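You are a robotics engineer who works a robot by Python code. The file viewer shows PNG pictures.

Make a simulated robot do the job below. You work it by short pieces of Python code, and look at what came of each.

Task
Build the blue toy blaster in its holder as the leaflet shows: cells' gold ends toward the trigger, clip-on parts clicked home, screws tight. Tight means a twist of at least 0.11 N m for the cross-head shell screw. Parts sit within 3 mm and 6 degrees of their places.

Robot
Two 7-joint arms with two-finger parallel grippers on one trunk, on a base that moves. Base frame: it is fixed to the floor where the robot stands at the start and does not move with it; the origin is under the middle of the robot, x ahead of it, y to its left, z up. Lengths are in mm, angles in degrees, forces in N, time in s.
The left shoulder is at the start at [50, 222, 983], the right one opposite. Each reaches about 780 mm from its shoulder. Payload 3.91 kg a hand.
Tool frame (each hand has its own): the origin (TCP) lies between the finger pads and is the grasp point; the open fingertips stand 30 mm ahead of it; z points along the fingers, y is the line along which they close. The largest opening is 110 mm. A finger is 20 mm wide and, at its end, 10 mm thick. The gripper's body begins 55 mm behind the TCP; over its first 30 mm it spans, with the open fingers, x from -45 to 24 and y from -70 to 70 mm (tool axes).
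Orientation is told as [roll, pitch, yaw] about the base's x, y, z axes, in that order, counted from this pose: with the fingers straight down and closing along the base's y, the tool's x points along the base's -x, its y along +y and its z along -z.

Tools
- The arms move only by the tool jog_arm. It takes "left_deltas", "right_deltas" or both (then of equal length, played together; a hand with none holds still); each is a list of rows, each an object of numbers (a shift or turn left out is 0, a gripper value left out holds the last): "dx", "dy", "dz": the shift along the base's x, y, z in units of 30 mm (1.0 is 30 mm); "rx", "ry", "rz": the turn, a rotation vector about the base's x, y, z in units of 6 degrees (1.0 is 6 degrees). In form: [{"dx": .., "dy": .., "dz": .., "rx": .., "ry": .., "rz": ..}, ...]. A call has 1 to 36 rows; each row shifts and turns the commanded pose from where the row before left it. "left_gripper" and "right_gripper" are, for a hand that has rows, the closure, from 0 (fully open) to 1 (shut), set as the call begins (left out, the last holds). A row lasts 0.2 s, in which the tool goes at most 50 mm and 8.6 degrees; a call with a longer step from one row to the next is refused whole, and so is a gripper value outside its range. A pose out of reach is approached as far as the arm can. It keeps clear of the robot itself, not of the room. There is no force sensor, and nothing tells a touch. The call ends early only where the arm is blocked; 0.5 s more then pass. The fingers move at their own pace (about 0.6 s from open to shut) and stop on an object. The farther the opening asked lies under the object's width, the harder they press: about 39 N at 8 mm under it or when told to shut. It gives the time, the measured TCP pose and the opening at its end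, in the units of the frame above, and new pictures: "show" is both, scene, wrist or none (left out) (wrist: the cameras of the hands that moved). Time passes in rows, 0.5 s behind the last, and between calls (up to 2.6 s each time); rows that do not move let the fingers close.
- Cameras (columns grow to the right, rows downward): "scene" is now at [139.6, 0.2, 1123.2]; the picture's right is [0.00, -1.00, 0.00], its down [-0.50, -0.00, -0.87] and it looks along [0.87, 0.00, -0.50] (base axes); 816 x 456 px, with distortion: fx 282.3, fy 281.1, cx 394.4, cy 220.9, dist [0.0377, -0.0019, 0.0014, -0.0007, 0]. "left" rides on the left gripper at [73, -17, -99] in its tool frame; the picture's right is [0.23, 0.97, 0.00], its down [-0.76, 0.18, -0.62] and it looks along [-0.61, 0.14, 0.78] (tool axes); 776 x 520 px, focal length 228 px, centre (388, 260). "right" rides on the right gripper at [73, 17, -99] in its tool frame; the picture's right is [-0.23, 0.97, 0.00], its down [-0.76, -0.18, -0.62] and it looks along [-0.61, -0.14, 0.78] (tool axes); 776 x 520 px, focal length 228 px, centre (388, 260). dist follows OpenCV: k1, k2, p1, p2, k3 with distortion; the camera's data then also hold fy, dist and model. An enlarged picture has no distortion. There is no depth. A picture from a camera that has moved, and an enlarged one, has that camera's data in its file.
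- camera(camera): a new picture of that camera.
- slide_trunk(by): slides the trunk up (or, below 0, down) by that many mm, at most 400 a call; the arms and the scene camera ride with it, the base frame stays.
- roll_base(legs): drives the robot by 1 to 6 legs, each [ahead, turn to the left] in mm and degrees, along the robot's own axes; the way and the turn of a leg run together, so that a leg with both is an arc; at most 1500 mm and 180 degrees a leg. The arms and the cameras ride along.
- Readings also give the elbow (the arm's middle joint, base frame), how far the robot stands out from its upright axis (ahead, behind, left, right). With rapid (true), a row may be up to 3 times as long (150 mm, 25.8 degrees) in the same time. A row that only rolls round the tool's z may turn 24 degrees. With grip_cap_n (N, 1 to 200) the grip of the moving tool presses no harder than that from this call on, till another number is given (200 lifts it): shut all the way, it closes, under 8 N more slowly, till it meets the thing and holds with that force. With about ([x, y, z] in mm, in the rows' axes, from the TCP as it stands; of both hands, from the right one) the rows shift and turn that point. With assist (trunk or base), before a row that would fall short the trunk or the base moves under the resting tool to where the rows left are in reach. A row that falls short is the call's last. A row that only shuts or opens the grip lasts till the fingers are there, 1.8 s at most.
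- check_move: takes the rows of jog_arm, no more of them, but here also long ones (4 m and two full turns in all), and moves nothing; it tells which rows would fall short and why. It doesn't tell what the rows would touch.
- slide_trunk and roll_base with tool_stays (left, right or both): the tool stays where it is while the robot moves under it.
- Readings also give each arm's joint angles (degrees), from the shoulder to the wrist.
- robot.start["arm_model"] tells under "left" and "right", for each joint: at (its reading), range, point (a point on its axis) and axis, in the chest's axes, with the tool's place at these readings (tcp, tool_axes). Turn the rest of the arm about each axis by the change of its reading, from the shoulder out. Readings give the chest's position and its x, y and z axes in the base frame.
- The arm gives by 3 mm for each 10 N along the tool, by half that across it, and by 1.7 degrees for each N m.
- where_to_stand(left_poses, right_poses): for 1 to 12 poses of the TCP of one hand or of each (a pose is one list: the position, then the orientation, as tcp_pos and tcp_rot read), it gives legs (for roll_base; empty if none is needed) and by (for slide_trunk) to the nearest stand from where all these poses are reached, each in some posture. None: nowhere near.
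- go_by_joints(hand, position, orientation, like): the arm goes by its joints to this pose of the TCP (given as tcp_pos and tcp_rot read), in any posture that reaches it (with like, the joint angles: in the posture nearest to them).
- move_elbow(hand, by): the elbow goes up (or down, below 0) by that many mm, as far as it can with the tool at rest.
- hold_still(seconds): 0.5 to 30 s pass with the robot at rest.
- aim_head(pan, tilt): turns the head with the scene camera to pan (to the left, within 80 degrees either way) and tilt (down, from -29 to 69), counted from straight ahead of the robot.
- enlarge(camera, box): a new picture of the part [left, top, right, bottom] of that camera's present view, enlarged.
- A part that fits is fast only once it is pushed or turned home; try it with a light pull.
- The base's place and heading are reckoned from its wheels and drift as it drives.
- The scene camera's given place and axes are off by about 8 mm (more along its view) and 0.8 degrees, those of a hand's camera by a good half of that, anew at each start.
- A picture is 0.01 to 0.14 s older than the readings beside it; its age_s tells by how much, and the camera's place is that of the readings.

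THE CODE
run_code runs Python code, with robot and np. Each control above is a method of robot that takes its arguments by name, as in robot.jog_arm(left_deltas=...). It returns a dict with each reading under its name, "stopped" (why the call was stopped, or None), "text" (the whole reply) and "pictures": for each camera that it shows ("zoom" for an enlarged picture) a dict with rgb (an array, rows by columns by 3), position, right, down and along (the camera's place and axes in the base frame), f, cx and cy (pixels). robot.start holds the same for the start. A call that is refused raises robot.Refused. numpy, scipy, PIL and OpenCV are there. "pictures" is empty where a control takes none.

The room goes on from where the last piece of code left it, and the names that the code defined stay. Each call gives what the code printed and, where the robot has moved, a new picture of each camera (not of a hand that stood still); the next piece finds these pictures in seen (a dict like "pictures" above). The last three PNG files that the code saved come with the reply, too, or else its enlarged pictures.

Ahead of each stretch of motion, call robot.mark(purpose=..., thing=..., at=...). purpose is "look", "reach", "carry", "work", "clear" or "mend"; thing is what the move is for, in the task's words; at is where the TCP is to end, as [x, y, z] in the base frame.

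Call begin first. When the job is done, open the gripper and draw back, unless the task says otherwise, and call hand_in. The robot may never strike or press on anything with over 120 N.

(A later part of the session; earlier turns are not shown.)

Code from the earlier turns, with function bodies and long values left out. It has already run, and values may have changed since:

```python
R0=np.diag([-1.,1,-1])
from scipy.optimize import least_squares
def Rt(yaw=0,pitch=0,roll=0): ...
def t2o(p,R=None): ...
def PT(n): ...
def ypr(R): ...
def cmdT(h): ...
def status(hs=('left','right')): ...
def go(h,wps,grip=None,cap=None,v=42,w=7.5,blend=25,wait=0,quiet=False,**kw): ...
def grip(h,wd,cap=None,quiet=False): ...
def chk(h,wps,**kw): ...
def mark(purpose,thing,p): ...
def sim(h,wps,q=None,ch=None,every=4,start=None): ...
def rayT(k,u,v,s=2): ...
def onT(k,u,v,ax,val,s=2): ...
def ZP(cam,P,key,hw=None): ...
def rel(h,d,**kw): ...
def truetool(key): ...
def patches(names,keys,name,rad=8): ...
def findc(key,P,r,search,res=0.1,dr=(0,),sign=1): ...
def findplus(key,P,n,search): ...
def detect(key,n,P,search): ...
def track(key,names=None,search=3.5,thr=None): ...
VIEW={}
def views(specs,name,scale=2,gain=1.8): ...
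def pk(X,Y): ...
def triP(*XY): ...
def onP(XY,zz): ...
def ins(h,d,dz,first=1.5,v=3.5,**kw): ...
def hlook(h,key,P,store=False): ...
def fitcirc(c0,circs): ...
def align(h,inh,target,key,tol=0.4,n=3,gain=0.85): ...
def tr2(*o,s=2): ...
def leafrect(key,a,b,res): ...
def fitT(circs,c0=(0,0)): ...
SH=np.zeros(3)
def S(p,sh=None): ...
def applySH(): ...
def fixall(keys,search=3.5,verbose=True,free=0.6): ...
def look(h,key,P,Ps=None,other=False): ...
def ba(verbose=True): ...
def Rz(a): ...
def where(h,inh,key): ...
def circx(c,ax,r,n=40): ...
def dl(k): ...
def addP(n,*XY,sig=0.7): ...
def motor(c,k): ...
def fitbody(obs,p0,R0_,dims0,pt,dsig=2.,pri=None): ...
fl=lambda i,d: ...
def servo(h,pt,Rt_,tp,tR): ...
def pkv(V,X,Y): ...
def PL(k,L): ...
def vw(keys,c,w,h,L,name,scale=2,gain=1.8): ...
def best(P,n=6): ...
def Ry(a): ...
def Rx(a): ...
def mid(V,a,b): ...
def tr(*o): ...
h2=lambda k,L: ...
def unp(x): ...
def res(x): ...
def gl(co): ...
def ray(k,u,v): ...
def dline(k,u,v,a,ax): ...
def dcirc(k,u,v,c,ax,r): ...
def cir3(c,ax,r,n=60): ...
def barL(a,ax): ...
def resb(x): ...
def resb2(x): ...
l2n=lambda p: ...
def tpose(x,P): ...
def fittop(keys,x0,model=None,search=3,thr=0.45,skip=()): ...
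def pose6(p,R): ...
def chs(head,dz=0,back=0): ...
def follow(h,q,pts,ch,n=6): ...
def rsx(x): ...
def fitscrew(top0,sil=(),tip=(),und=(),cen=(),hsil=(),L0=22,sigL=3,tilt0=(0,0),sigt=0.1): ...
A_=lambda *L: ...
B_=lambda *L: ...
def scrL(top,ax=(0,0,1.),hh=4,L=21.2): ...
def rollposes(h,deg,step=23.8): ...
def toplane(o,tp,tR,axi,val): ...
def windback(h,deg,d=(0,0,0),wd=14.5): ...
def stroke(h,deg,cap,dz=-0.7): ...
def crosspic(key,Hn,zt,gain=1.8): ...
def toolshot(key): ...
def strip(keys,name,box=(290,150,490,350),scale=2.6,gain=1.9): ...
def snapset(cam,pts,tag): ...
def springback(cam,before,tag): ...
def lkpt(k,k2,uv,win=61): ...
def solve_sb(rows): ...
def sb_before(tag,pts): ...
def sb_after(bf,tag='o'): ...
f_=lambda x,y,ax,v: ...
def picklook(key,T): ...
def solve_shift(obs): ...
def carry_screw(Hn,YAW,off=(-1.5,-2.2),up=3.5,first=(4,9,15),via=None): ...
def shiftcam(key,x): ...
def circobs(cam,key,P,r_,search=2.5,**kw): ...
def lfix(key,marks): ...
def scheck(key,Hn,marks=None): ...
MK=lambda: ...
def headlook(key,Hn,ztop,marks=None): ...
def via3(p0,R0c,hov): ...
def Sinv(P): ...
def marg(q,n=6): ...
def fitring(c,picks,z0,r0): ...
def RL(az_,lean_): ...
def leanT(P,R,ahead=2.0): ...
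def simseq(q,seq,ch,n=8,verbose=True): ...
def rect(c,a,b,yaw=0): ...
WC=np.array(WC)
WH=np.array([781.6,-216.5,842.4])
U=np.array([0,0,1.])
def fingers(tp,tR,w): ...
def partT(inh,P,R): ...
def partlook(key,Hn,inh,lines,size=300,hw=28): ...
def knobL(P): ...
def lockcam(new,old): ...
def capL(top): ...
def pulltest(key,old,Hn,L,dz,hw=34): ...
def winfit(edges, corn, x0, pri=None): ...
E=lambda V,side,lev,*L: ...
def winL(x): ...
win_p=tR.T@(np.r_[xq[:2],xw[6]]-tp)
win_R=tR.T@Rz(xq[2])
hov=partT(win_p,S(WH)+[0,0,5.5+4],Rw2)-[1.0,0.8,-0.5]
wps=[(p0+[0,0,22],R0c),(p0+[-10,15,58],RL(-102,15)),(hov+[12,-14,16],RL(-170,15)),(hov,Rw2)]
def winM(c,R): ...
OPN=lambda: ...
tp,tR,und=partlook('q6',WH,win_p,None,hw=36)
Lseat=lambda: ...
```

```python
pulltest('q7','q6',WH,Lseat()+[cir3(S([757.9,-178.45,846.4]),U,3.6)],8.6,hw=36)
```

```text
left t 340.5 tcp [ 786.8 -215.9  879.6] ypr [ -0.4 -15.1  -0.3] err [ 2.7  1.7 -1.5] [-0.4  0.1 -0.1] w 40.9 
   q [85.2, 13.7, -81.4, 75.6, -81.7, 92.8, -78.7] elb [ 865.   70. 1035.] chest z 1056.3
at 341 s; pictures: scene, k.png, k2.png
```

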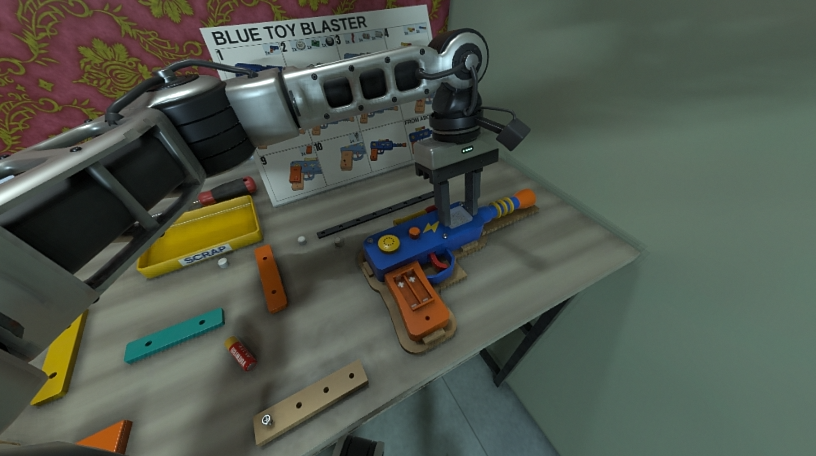

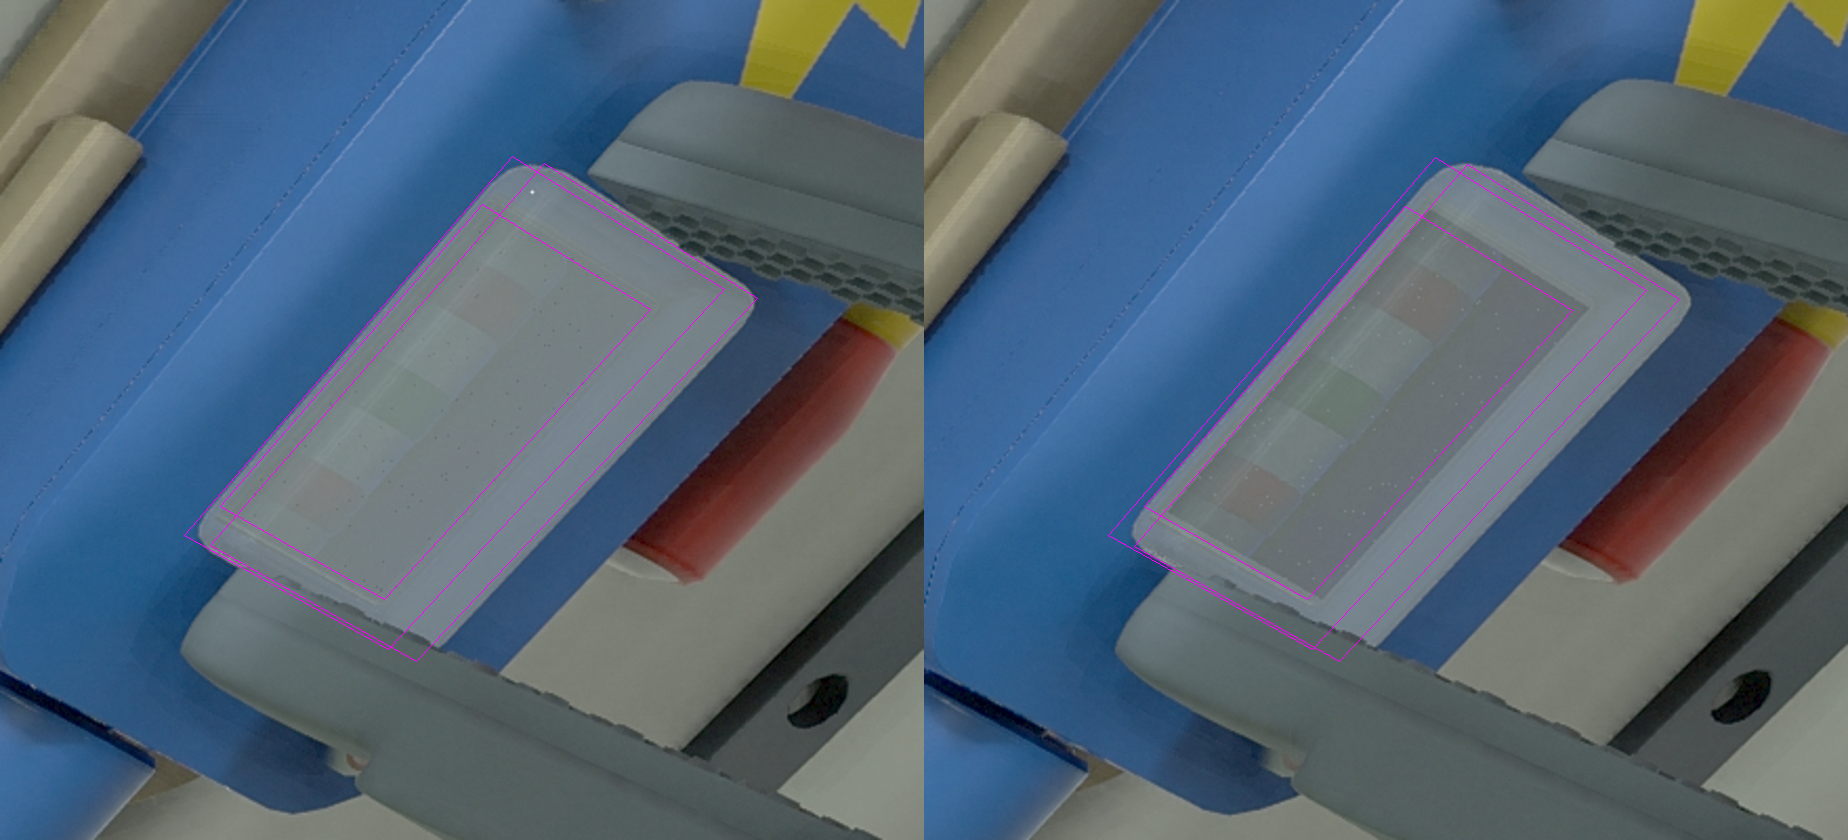

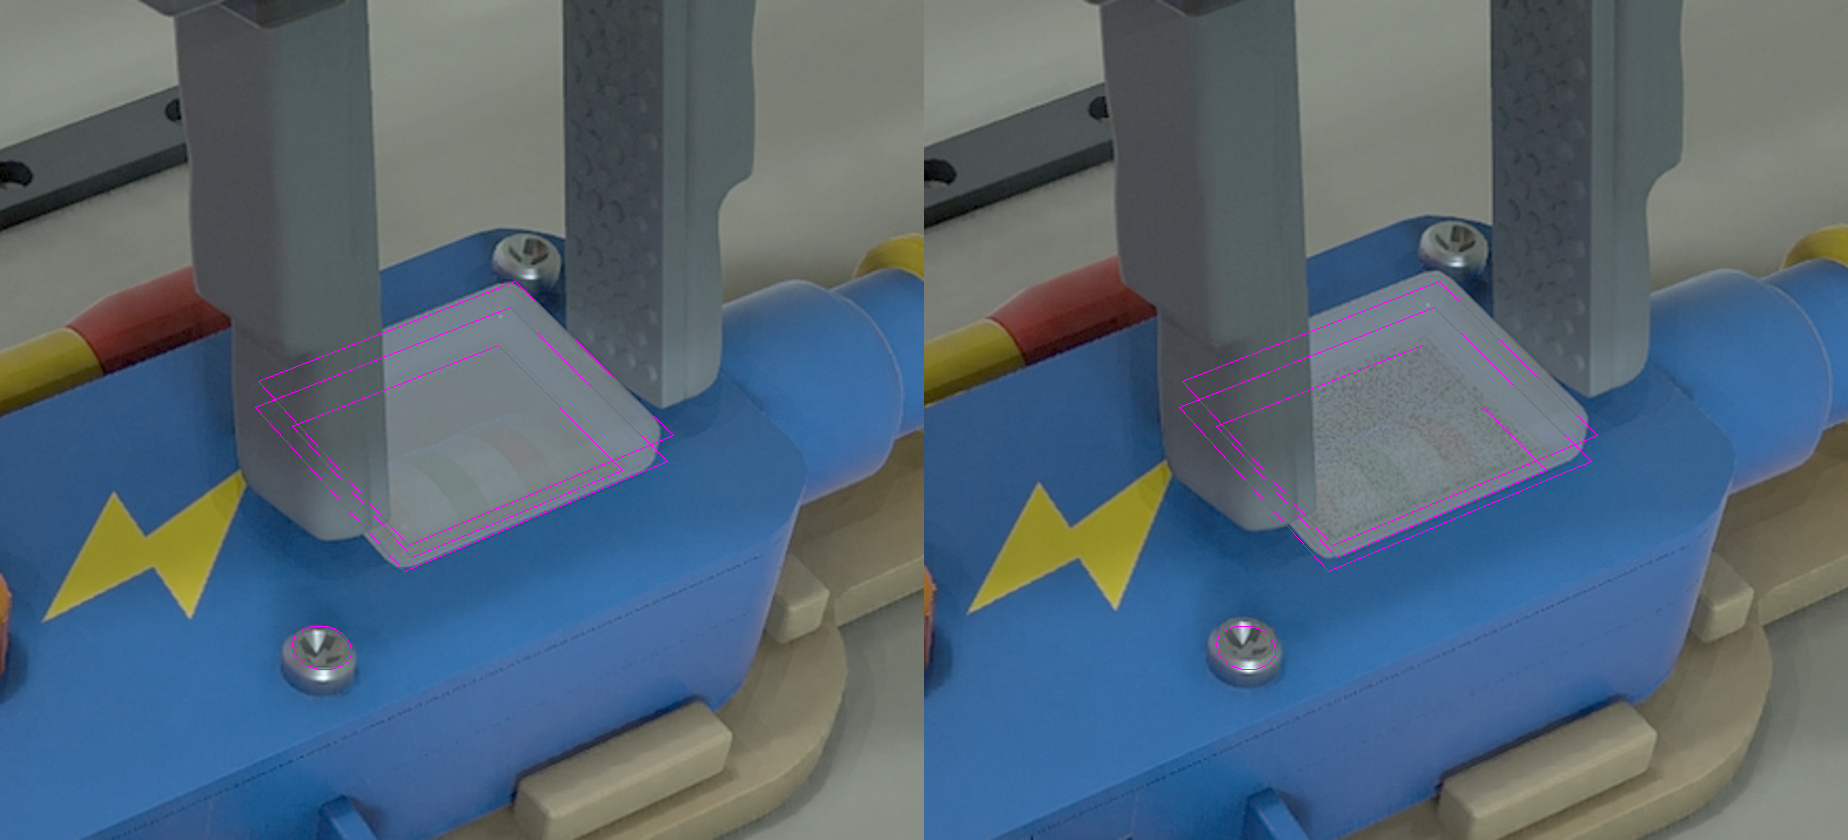

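```python
mark('clear','clear window',cmdT('left')[0]+[0,0,-3.3])
rel('left',[-0.3,-0.2,-3.3],v=3.5,quiet=True)
grip('left',49,quiet=False)
tp,tR,und=partlook('q8',WH,win_p,None,hw=36)
C2=np.array([1162,315,807.4]); C1=np.array([742,128,807.4])
for nm,c in(('c2',C2),('c1',C1)):
    bxs=[c+[i*45,j*45,0] for i in(1,-1) for j in(1,-1)]
    for cam in('scene','right','left'):
        try: ZP(cam,bxs,nm+cam[0]+'8'); print(nm,cam,'ok')
        except Exception as e: print(nm,cam,e)
print(best(C2,8)); print(best(C1,8))
```

```text
left t 341.6 tcp [ 783.9 -216.9  876.6] ypr [ -0.4 -15.2  -0.1] err [ 0.1  0.9 -1.2] [-0.2  0.2 -0.1] w 48.8 
   q [84.9, 13.6, -81.6, 75.2, -81.7, 92.7, -79.0] elb [ 865.   68. 1032.] chest z 1056.4
shell [ 0.38 -0.46 -0.15]
  q8w {'plusR': 0.01}
  q8sw {'strip2': 0.04, 'strip3': 0.14, 'strip7': 0.07, 'strip8': 0.12, 'ohole': 0.13, 'ohole2': 0.05, 'plusL': 0.05, 'plusR': 0.04}
  q8ow {'strip2': 0.11, 'strip3': 0.09, 'strip7': 0.2, 'plusR': 0.1}
true tool [ 784.66 -217.2   876.77] [ -0.29 -15.21  -0.17]
part ref - hole [ 0.37 -0.15  1.47] true-cmd [ 0.87  0.54 -1.04]
c2 scene ok
c2 right ok
c2 left ok
c1 scene ok
c1 right ok
c1 left ok
[(np.float64(2.19), 'c2s8', 'scene'), (np.float64(1.96), 'sc7o', 'left'), (np.float64(1.96), 'sc7', 'left'), (np.float64(1.93), 'c2l8', 'left'), (np.float64(1.27), 'l1c', 'left'), (np.float64(1.23), 's1c', 'scene'), (np.float64(0.95), 'sB', 'scene'), (np.float64(0.52), 'lleaf', 'left')]
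[(np.float64(6.96), 'c1a', 'left'), (np.float64(2.95), 'c1s', 'scene'), (np.float64(2.43), 'c1s8', 'scene'), (np.float64(2.42), 'c1l8', 'left'), (np.float64(2.08), 's1b', 'scene'), (np.float64(1.8), 'l83w', 'left'), (np.float64(1.64), 'l76w', 'left'), (np.float64(1.63), 'l77w', 'left')]
at 342 s; pictures: scene, left, 1468_zoom.png, 1469_zoom.png, 1470_zoom.png
```

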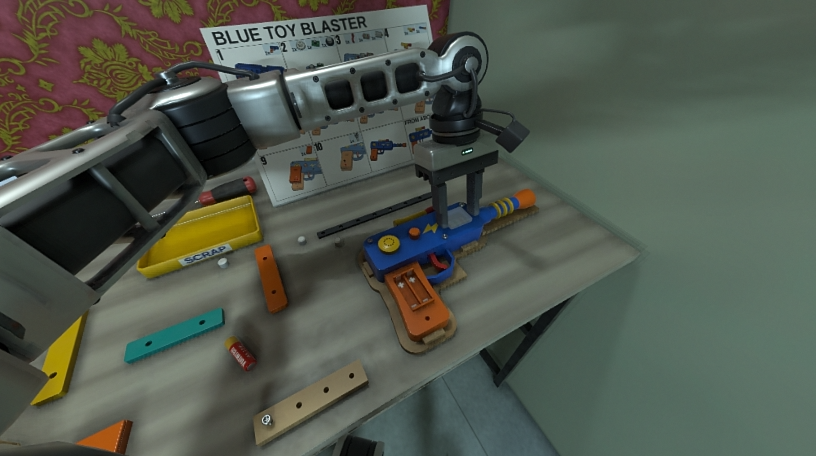

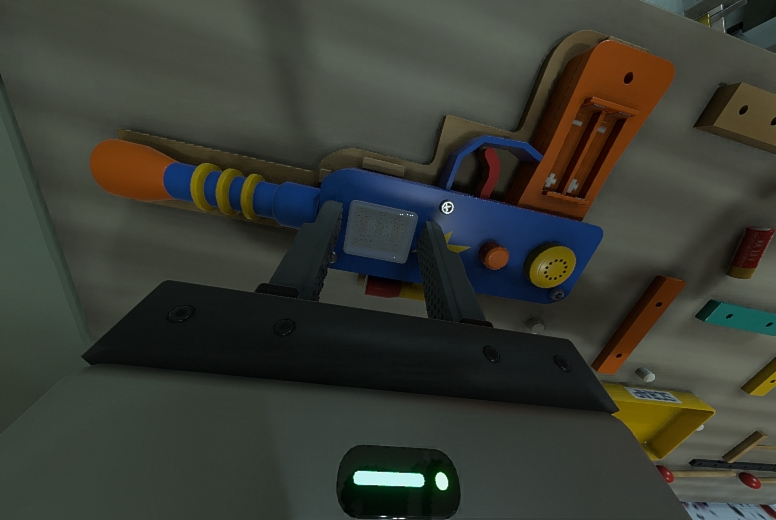

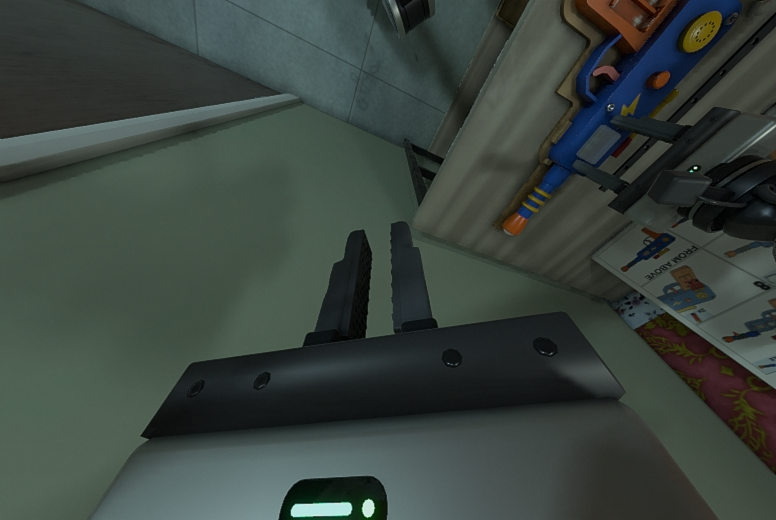

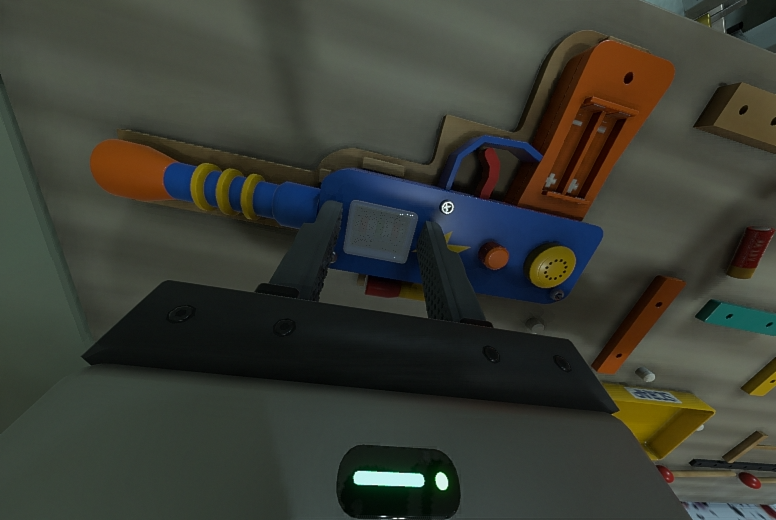

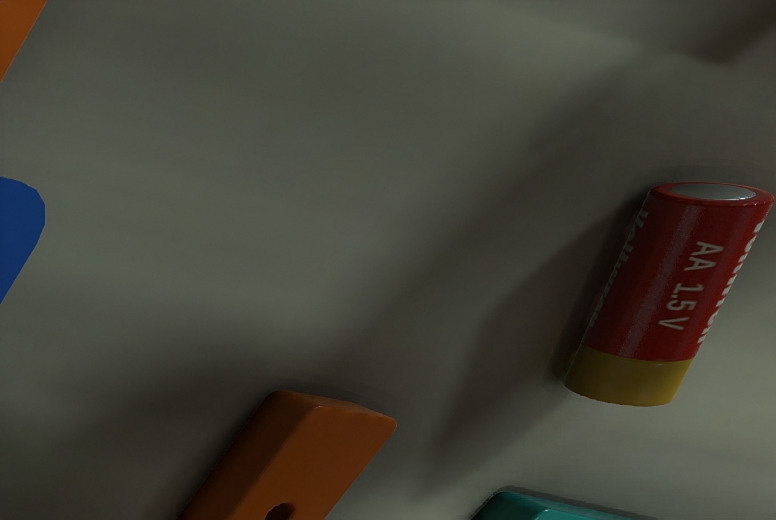

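```python
def cellL(c,yaw,Ln=49.2,r=7.15,nub=1.2,ax=None):
    a=np.array([np.cos(np.radians(yaw)),np.sin(np.radians(yaw)),0]) if ax is None else np.asarray(ax)
    c=np.asarray(c,float); e0=c-a*(Ln+nub)/2; e1=e0+a*Ln
    return [cir3(e0,a,r),cir3(e1,a,r),cir3(e1+a*nub,a,2.6)]
vw(['c1a','c1l8'],C1,460,460,cellL(C1,20),'k.png',scale=2); VA=dict(VIEW)
vw(['c1s','c1s8'],C1,260,260,cellL(C1,20),'k2.png',scale=3.5); VB=dict(VIEW)
vw(['sc7','l1c','s1c'],C2,220,200,cellL(C2,76),'k3.png',scale=2.9); VC=dict(VIEW)
```

```text
at 342 s; pictures: k.png, k2.png, k3.png
```

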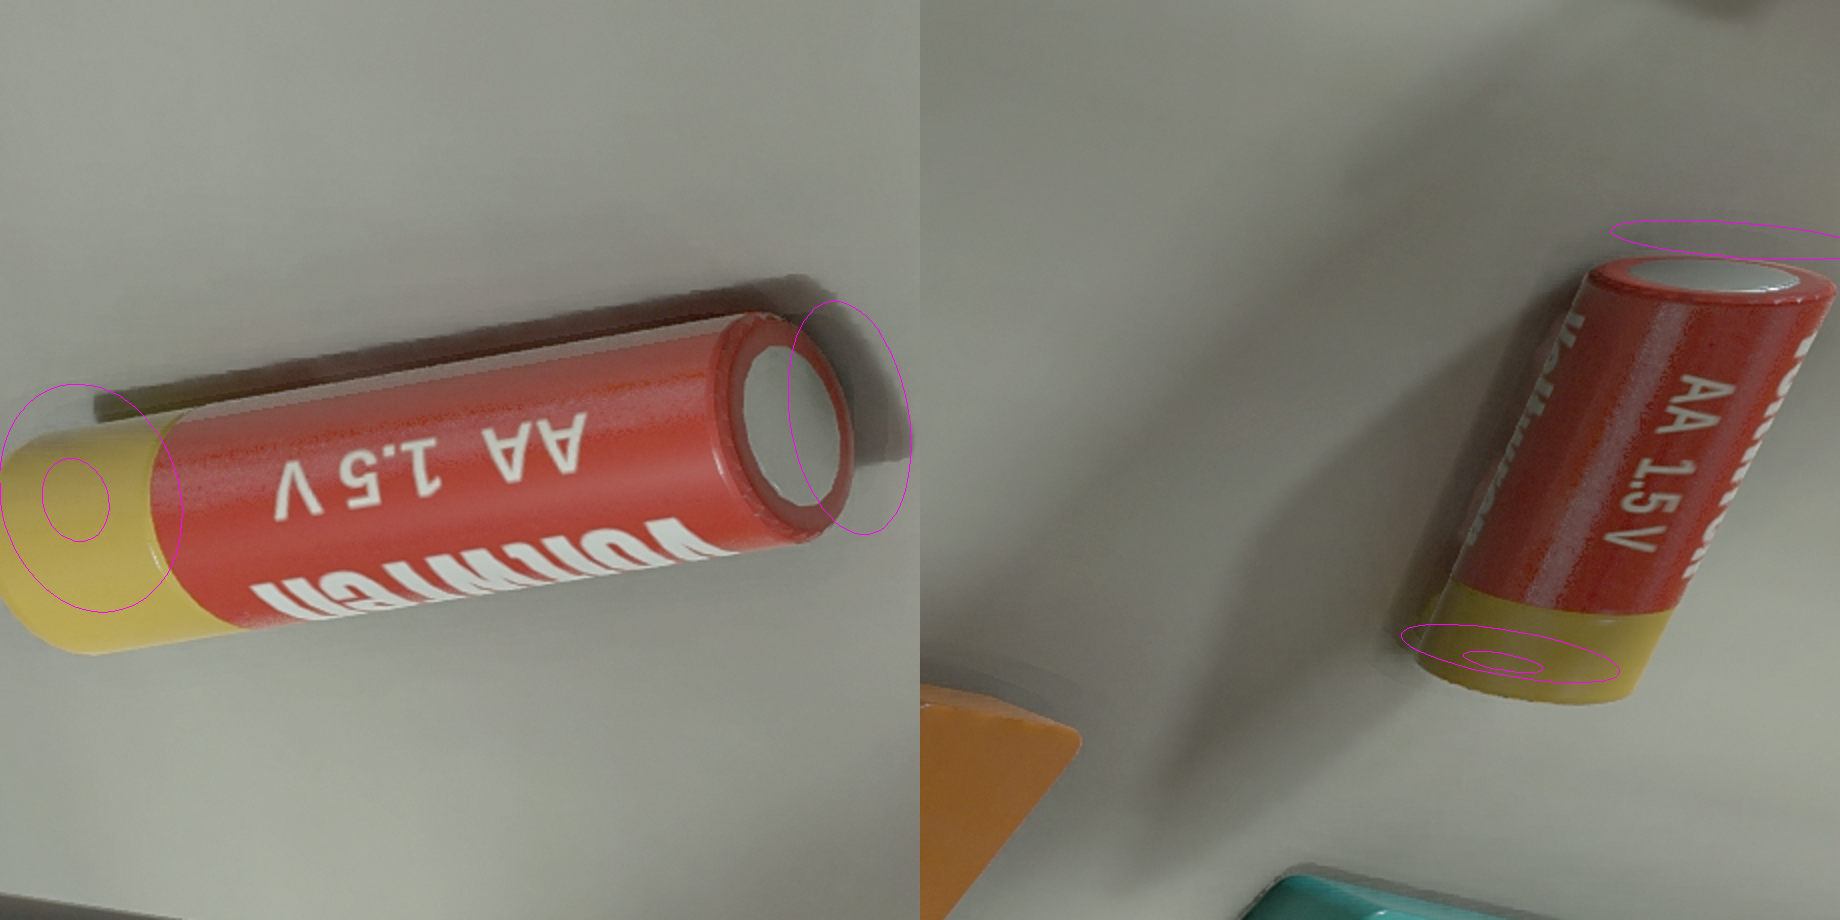

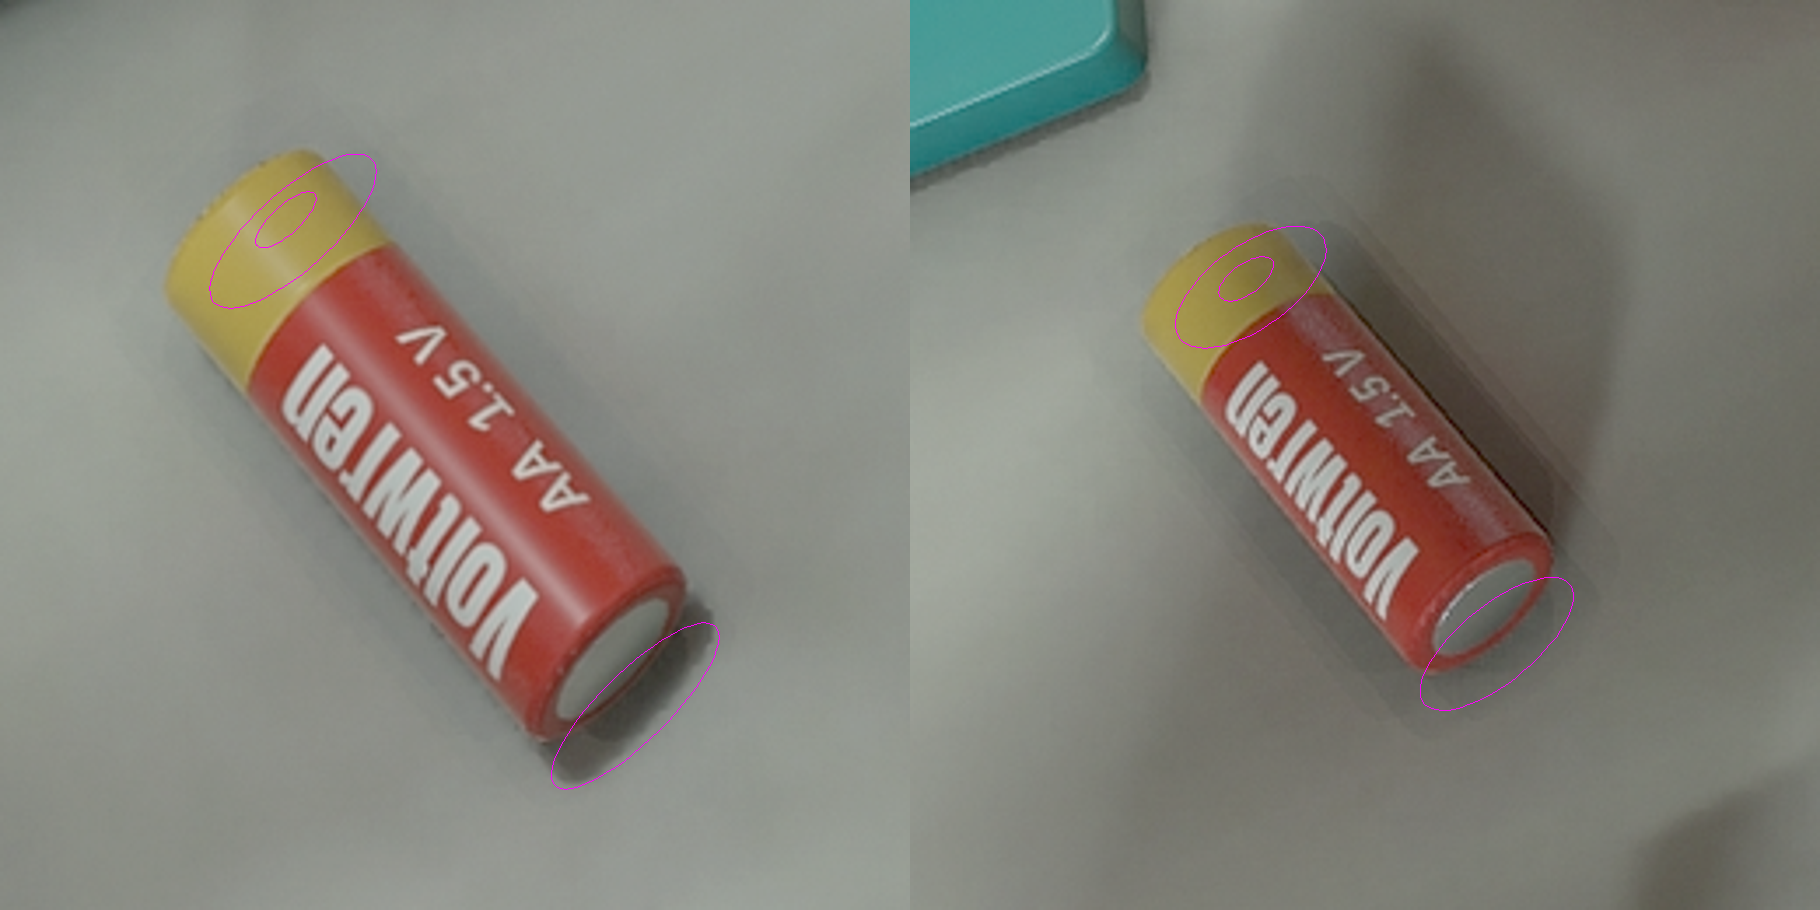

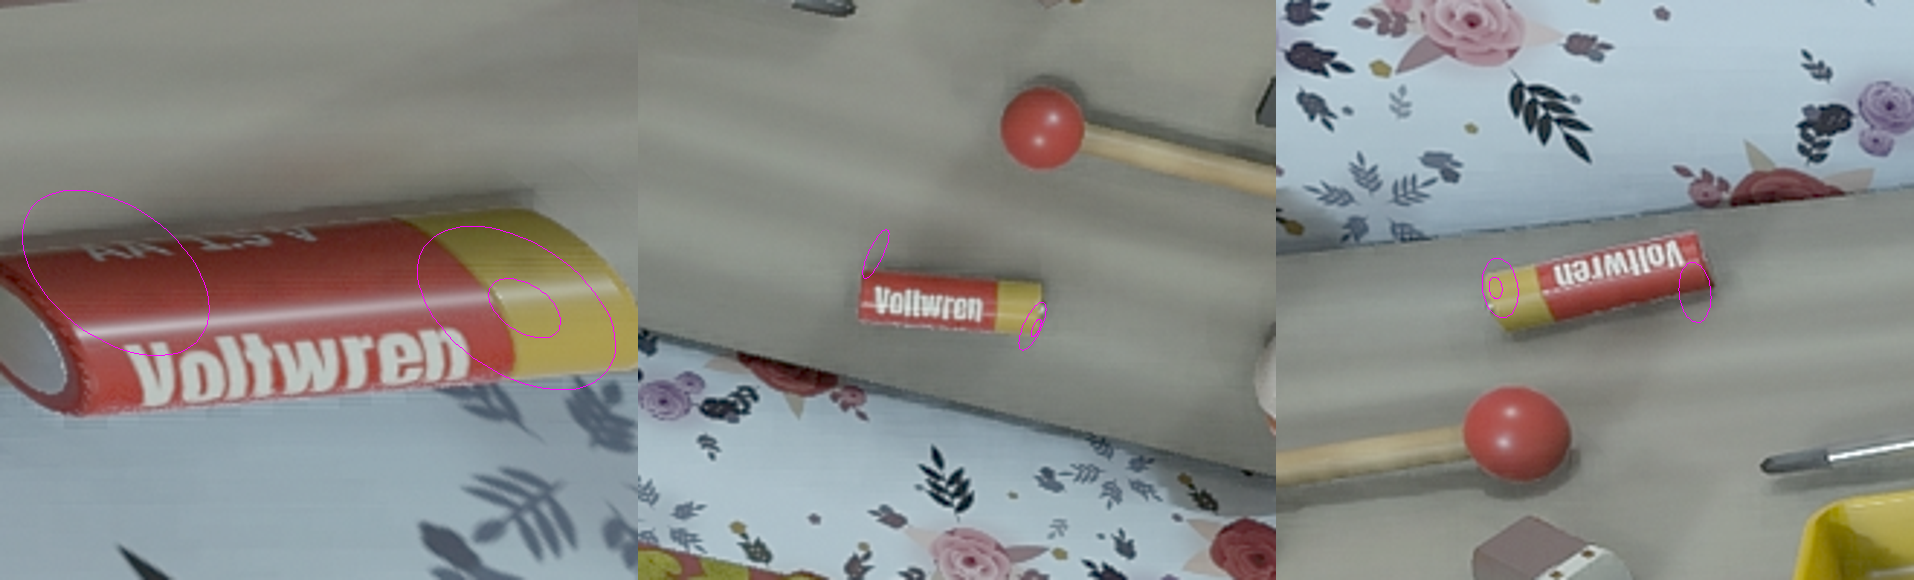

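```python
m1,er=tr(pkv(VA,791,426),pkv(VA,1713,275),pkv(VB,614,658),pkv(VB,1486,608)); print('cell1 minus',m1,er)
def cellfit(sil,ends,x0,free_z=False,r=7.15):
    # x: minus-end u,v,z, yaw, pitch, body length ; sil: points on the side outline ; ends: (obs,'m'|'p') points on the rims
    def geo(x):
        a=np.array([np.cos(np.radians(x[3]))*np.cos(np.radians(x[4])),np.sin(np.radians(x[3]))*np.cos(np.radians(x[4])),np.sin(np.radians(x[4]))]); return x[:3],a
    def rs(x):
        e,a=geo(x); o=[]
        for k,u,v in sil:
            p_,d_=rayT(k,u,v,1); n=np.cross(d_,a); n/=np.linalg.norm(n); o.append((abs((e-p_)@n)-x[6])/0.15)
        for (k,u,v),w in ends:
            p_,d_=rayT(k,u,v,1); d_=d_/np.linalg.norm(d_)
            if w=='c': q=(e-p_)-((e-p_)@d_)*d_; o+=list(q/0.2); continue
            Q=cir3(e+(a*x[5] if w=='p' else 0),a,x[6]-0.2,n=400)-p_; o.append(np.linalg.norm(Q-np.outer(Q@d_,d_),axis=1).min()/0.2)
        return np.r_[o,(x[2]-x0[2])/(5 if free_z else 0.3),(x[4]-x0[4])/(5 if free_z else 0.1),(x[5]-x0[5])/1.0,(x[6]-r)/0.15]
    s=least_squares(rs,np.r_[x0,r]); print(s.x.round(2),s.fun.round(1)); e,a=geo(s.x); return e,a,s.x
sil=[pkv(VA,*p) for p in((100,425),(700,321),(150,646),(780,545),(1570,315),(1428,635),(1820,330),(1645,672))]+[pkv(VB,*p) for p in((340,178),(670,560),(185,320),(520,718),(1295,250),(1535,522),(1160,348),(1410,656))]
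ends=[(pkv(VA,791,426),'c'),(pkv(VA,1713,275),'c'),(pkv(VB,614,658),'c'),(pkv(VB,1486,608),'c'),(pkv(VB,232,188),'p'),(pkv(VB,1195,250),'p'),(pkv(VA,1520,699),'p')]
e1_,a1_,x1_=cellfit(sil,ends,[*m1,20,0,49.2])
C1=e1_+a1_*25.2; Y1=x1_[3]; print(C1,Y1)
m2,er=tr(pkv(VC,862,294),pkv(VC,1706,261)); p2_,er2=tr(pkv(VC,1044,309),pkv(VC,1490,300)); print(m2,er,p2_,er2)
for o in (pkv(VC,862,294),pkv(VC,1706,261),pkv(VC,1044,309),pkv(VC,1490,300),pkv(VC,20,335)): print(o[0],onT(*o,2,807.45,1))
```

```text
cell1 minus [721.99 120.06 807.82] [0.4 0.2 0.2 0.2]
[721.96 119.95 807.96  23.78   0.02  48.53   7.  ] [-1.9 -1.5  2.3  2.6  2.2  0.8 -0.2 -0.3 -0.2 -1.3  0.1  0.2 -0.1  2.2 -3.3 -2.5  1.1 -1.4 -0.7 -0.2  0.5  1.1 -0.9 -0.6 -0.4  0.2  0.7  0.3  0.6
  1.   0.2  0.5  0.2 -0.7 -1. ]
[745.02 130.11 807.97] 23.782097483597074
[1171.26  290.65  806.87] [0. 0.] [1158.93  338.38  809.65] [0.3 0.3]
l1c [1170.77  290.53  807.45]
s1c [1170.24  290.31  807.45]
l1c [1160.61  339.19  807.45]
s1c [1162.93  339.81  807.45]
sc7 [1171.94  291.73  807.45]
at 342 s; pictures: none, as the robot has not moved
```

```python
C2=np.array([1166.1,315.0,807.5]); Y2=101.0
Rc2=Rz(Y2-90)@Ry(-15)@R0
cellin=np.array([0,0.6,33.3])
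g2=partT(cellin,C2,Rc2); print(g2,Rc2[:,1],Rc2[:,2])
p0,R0c=cmdT('left')
wps=[(p0+[1,0,22],R0c),(np.array([815,-130,915.]),Rz(0)@Ry(10)@R0),(np.array([950,150,915.]),Rz(6)@Ry(-3)@R0),(g2+[-25,-12,55],Rc2),(g2+14*U,Rc2)]
q=sim('left',wps,every=2); chk('left',wps)
BAY={'L':np.array([708.8,-84.9,828.6]),'R':np.array([708.8,-102.9,828.6])}
Rb=Rt(-90)
wps2=[(g2+[-10,0,50],Rc2),(np.array([950,170,905.]),Rz(-40)@Ry(-6)@R0),(partT(cellin,BAY['R'],Rb)+[15,20,40],Rb),(partT(cellin,BAY['R'],Rb)+[0,0,15],Rb)]
q=sim('left',wps2,q=q,every=2,start=t2o(g2,Rc2))
```

```text
[1157.75  312.77  839.67] [-0.19  0.98  0.  ] [ 0.25  0.05 -0.97]
0 [ 787. -211.  895.] [ 87.  15. -81.  77. -80.  95. -78.] e0.0 elb [ 871.   73. 1043.]
2 [ 811. -142.  913.] [ 88.  28. -80.  93. -80.  97. -74.] e0.0 elb [ 897.  138. 1052.]
4 [844. -70. 915.] [ 89.  43. -79. 105. -81.  98. -76.] e0.0 elb [ 907.  212. 1054.]
6 [878.   1. 915.] [ 88.  57. -79. 113. -83.  99. -81.] e0.0 elb [ 898.  286. 1055.]
8 [913.  73. 915.] [ 88.  71. -78. 117. -85.  99. -90.] e0.0 elb [ 872.  354. 1057.]
10 [948. 143. 915.] [  88.   84.  -78.  116.  -89.   98. -102.] e0.0 elb [ 836.  408. 1058.]
12 [1006.  196.  909.] [  87.   88.  -79.  107.  -94.   95. -114.] e0.0 elb [ 819.  426. 1059.]
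14 [1067.  247.  902.] [  86.   89.  -80.   95.  -98.   90. -126.] e0.0 elb [ 816.  429. 1058.]
16 [1127.  295.  892.] [  85.   87.  -81.   79. -101.   83. -137.] e0.0 elb [ 825.  420. 1056.]
18 [1158.  313.  854.] [  81.   82.  -83.   67.  -99.   75. -143.] e0.0 elb [ 839.  404. 1050.]
every row is in reach
0 [1153.  313.  863.] [  82.   84.  -83.   69. -100.   77. -143.] e0.0 elb [ 836.  408. 1051.]
2 [1112.  287.  892.] [  85.   89.  -81.   83.  -99.   83. -144.] e0.0 elb [ 818.  427. 1057.]
4 [1058.  248.  897.] [  85.   92.  -80.   98.  -96.   86. -148.] e0.0 elb [ 804.  440. 1059.]
6 [1003.  209.  901.] [  86.   93.  -80.  110.  -93.   89. -151.] e0.0 elb [ 800.  444. 1060.]
8 [949. 168. 905.] [  87.   91.  -79.  120.  -89.   91. -153.] e0.0 elb [ 807.  437. 1059.]
10 [896. 110. 904.] [  87.   82.  -79.  128.  -88.   93. -147.] e0.0 elb [ 840.  403. 1057.]
12 [843.  51. 904.] [  88.   68.  -79.  131.  -87.   95. -141.] e0.0 elb [ 878.  342. 1055.]
14 [790.  -9. 903.] [  88.   51.  -80.  130.  -87.   96. -137.] e0.0 elb [ 904.  258. 1054.]
16 [737. -68. 902.] [  89.   34.  -81.  124.  -87.   97. -137.] e0.0 elb [ 903.  166. 1055.]
18 [ 708. -103.  877.] [  87.   25.  -85.  119.  -91.   95. -137.] e0.0 elb [ 891.  119. 1043.]
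at 342 s; pictures: scene
```

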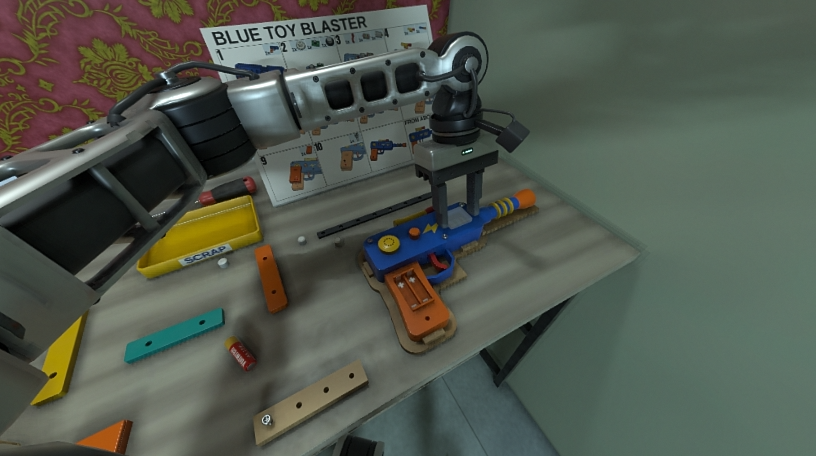

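```python
mark('reach','AA cell',g2)
go('left',wps,grip=62,wait=1,blend=20)
bxs=[C2+[i*25,j*45,z_] for i in(1,-1) for j in(1,-1) for z_ in(-7,20)]
ZP('left',bxs,'r1'); ZP('scene',bxs,'r1s'); tp,tR=truetool('r1'); print(tp,ypr(tR),tp-cmdT('left')[0])
L=cellL(C2,Y2)+fingers(tp,tR,62)
vw(['r1'],C2,760,420,L,'k2.png',scale=2); VB=dict(VIEW)
vw(['r1s'],C2+10*U,400,300,L,'k.png',scale=3); VA=dict(VIEW)
```

```text
left t 345.9 tcp [1158.2  312.6  849.8] ypr [10.4 14.8  2.9] err [ 0.4 -0.2 -3.9] [ 0.1 -0.1 -0.2] w 61.8 
   q [76.7, 82.0, -79.5, 66.8, -99.5, 74.6, -143.7] elb [ 839.  402. 1050.] chest z 1061.1
[1157.95  313.57  852.16] [10.46 14.75  2.76] [ 0.2  0.8 -1.5]
at 346 s; pictures: scene, left, k2.png, k.png
```

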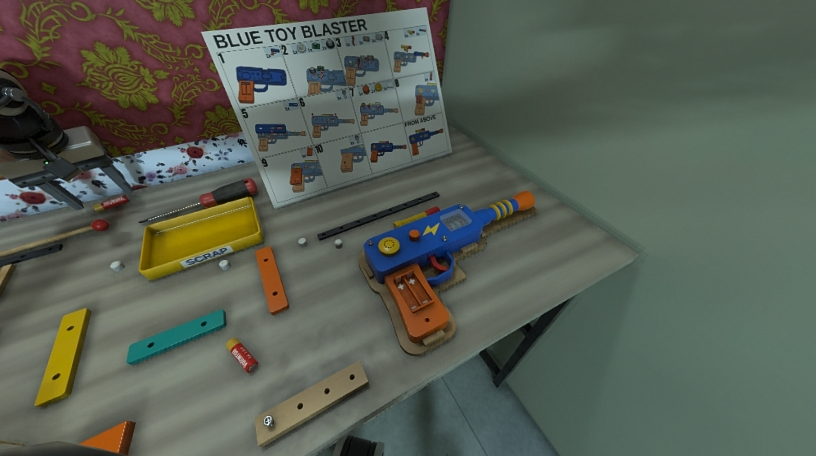

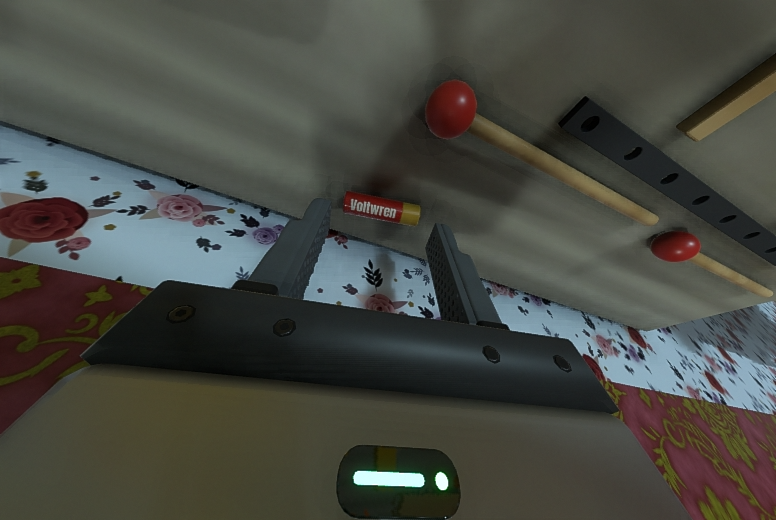

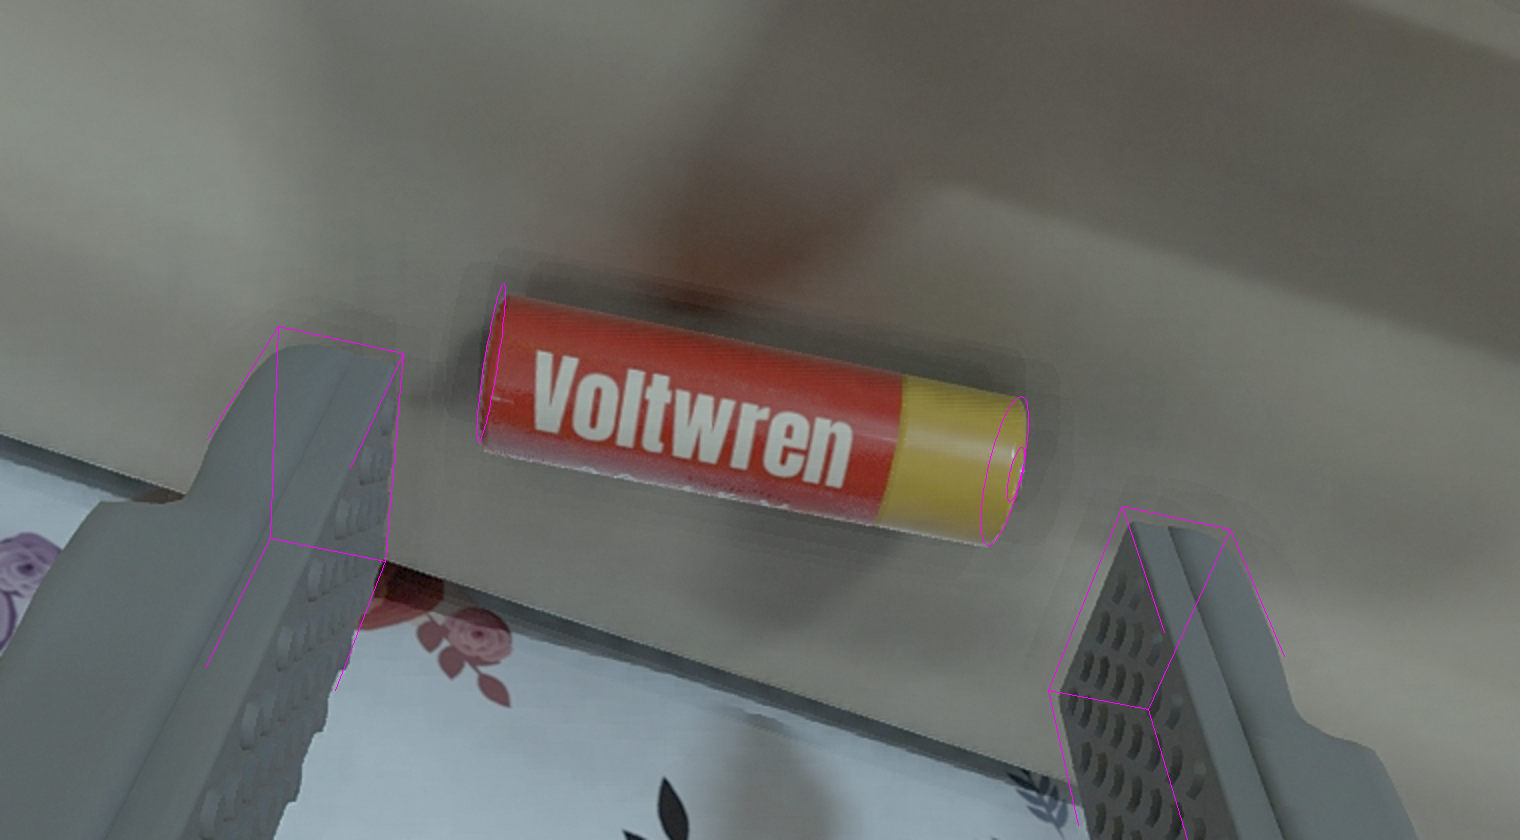

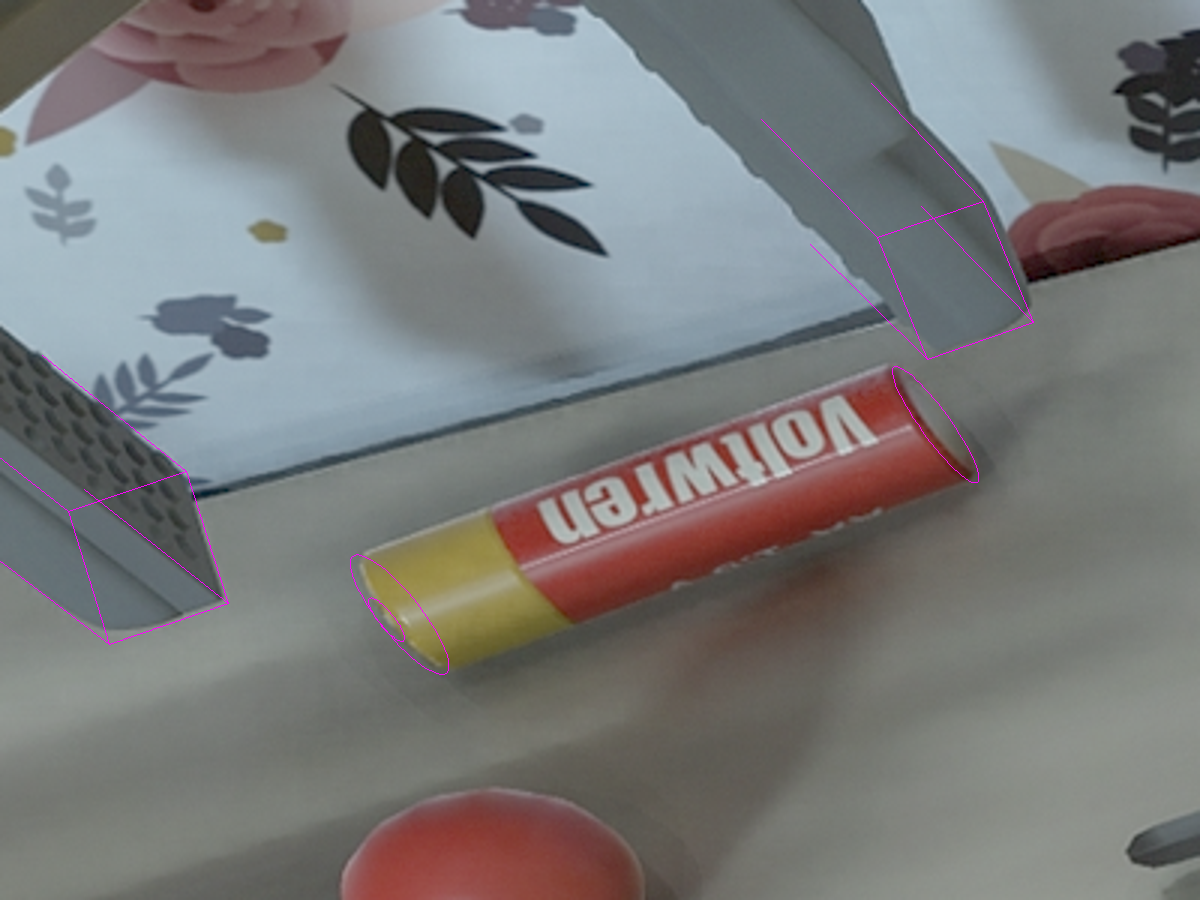

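```python
tp=tp+[0,0,-0.7]; cellin=np.array([0,0.6,33.0]); Y2=100.3; Rc2=Rz(Y2-90+0.3)@Ry(-15)@R0
g2=partT(cellin-[0,0.6,0],C2-0.6*Rc2[:,1],Rc2); pg=cmdT('left')[0]+(g2-tp); print(pg-cmdT('left')[0])
go('left',[(pg+6*U,Rc2),(pg,Rc2)],v=10,blend=3,wait=1,quiet=True)
ZP('left',bxs,'r2'); ZP('scene',bxs,'r2s'); tp,tR=truetool('r2'); print(tp-g2,ypr(tR)); status(['left'])
L=cellL(C2,Y2)+fingers(tp,tR,62)
vw(['r2'],C2,760,420,L,'k2.png',scale=2); VB=dict(VIEW)
vw(['r2s'],C2+10*U,400,300,L,'k.png',scale=3); VA=dict(VIEW)
```

```text
[ -0.14  -0.73 -12.09]
[ 0.42 -0.23 -0.96] [ 9.93 14.8   2.64]
left t 346.8 tcp [1158.   312.9  840. ] ypr [10.  14.8  2.8] err [ 0.4  0.9 -1.6] [ 0.1 -0.1 -0.2] w 61.8 
   q [75.2, 81.7, -80.0, 66.6, -99.0, 72.6, -143.9] elb [ 841.  400. 1052.] chest z 1061.1
at 347 s; pictures: scene, left, k2.png, k.png
```

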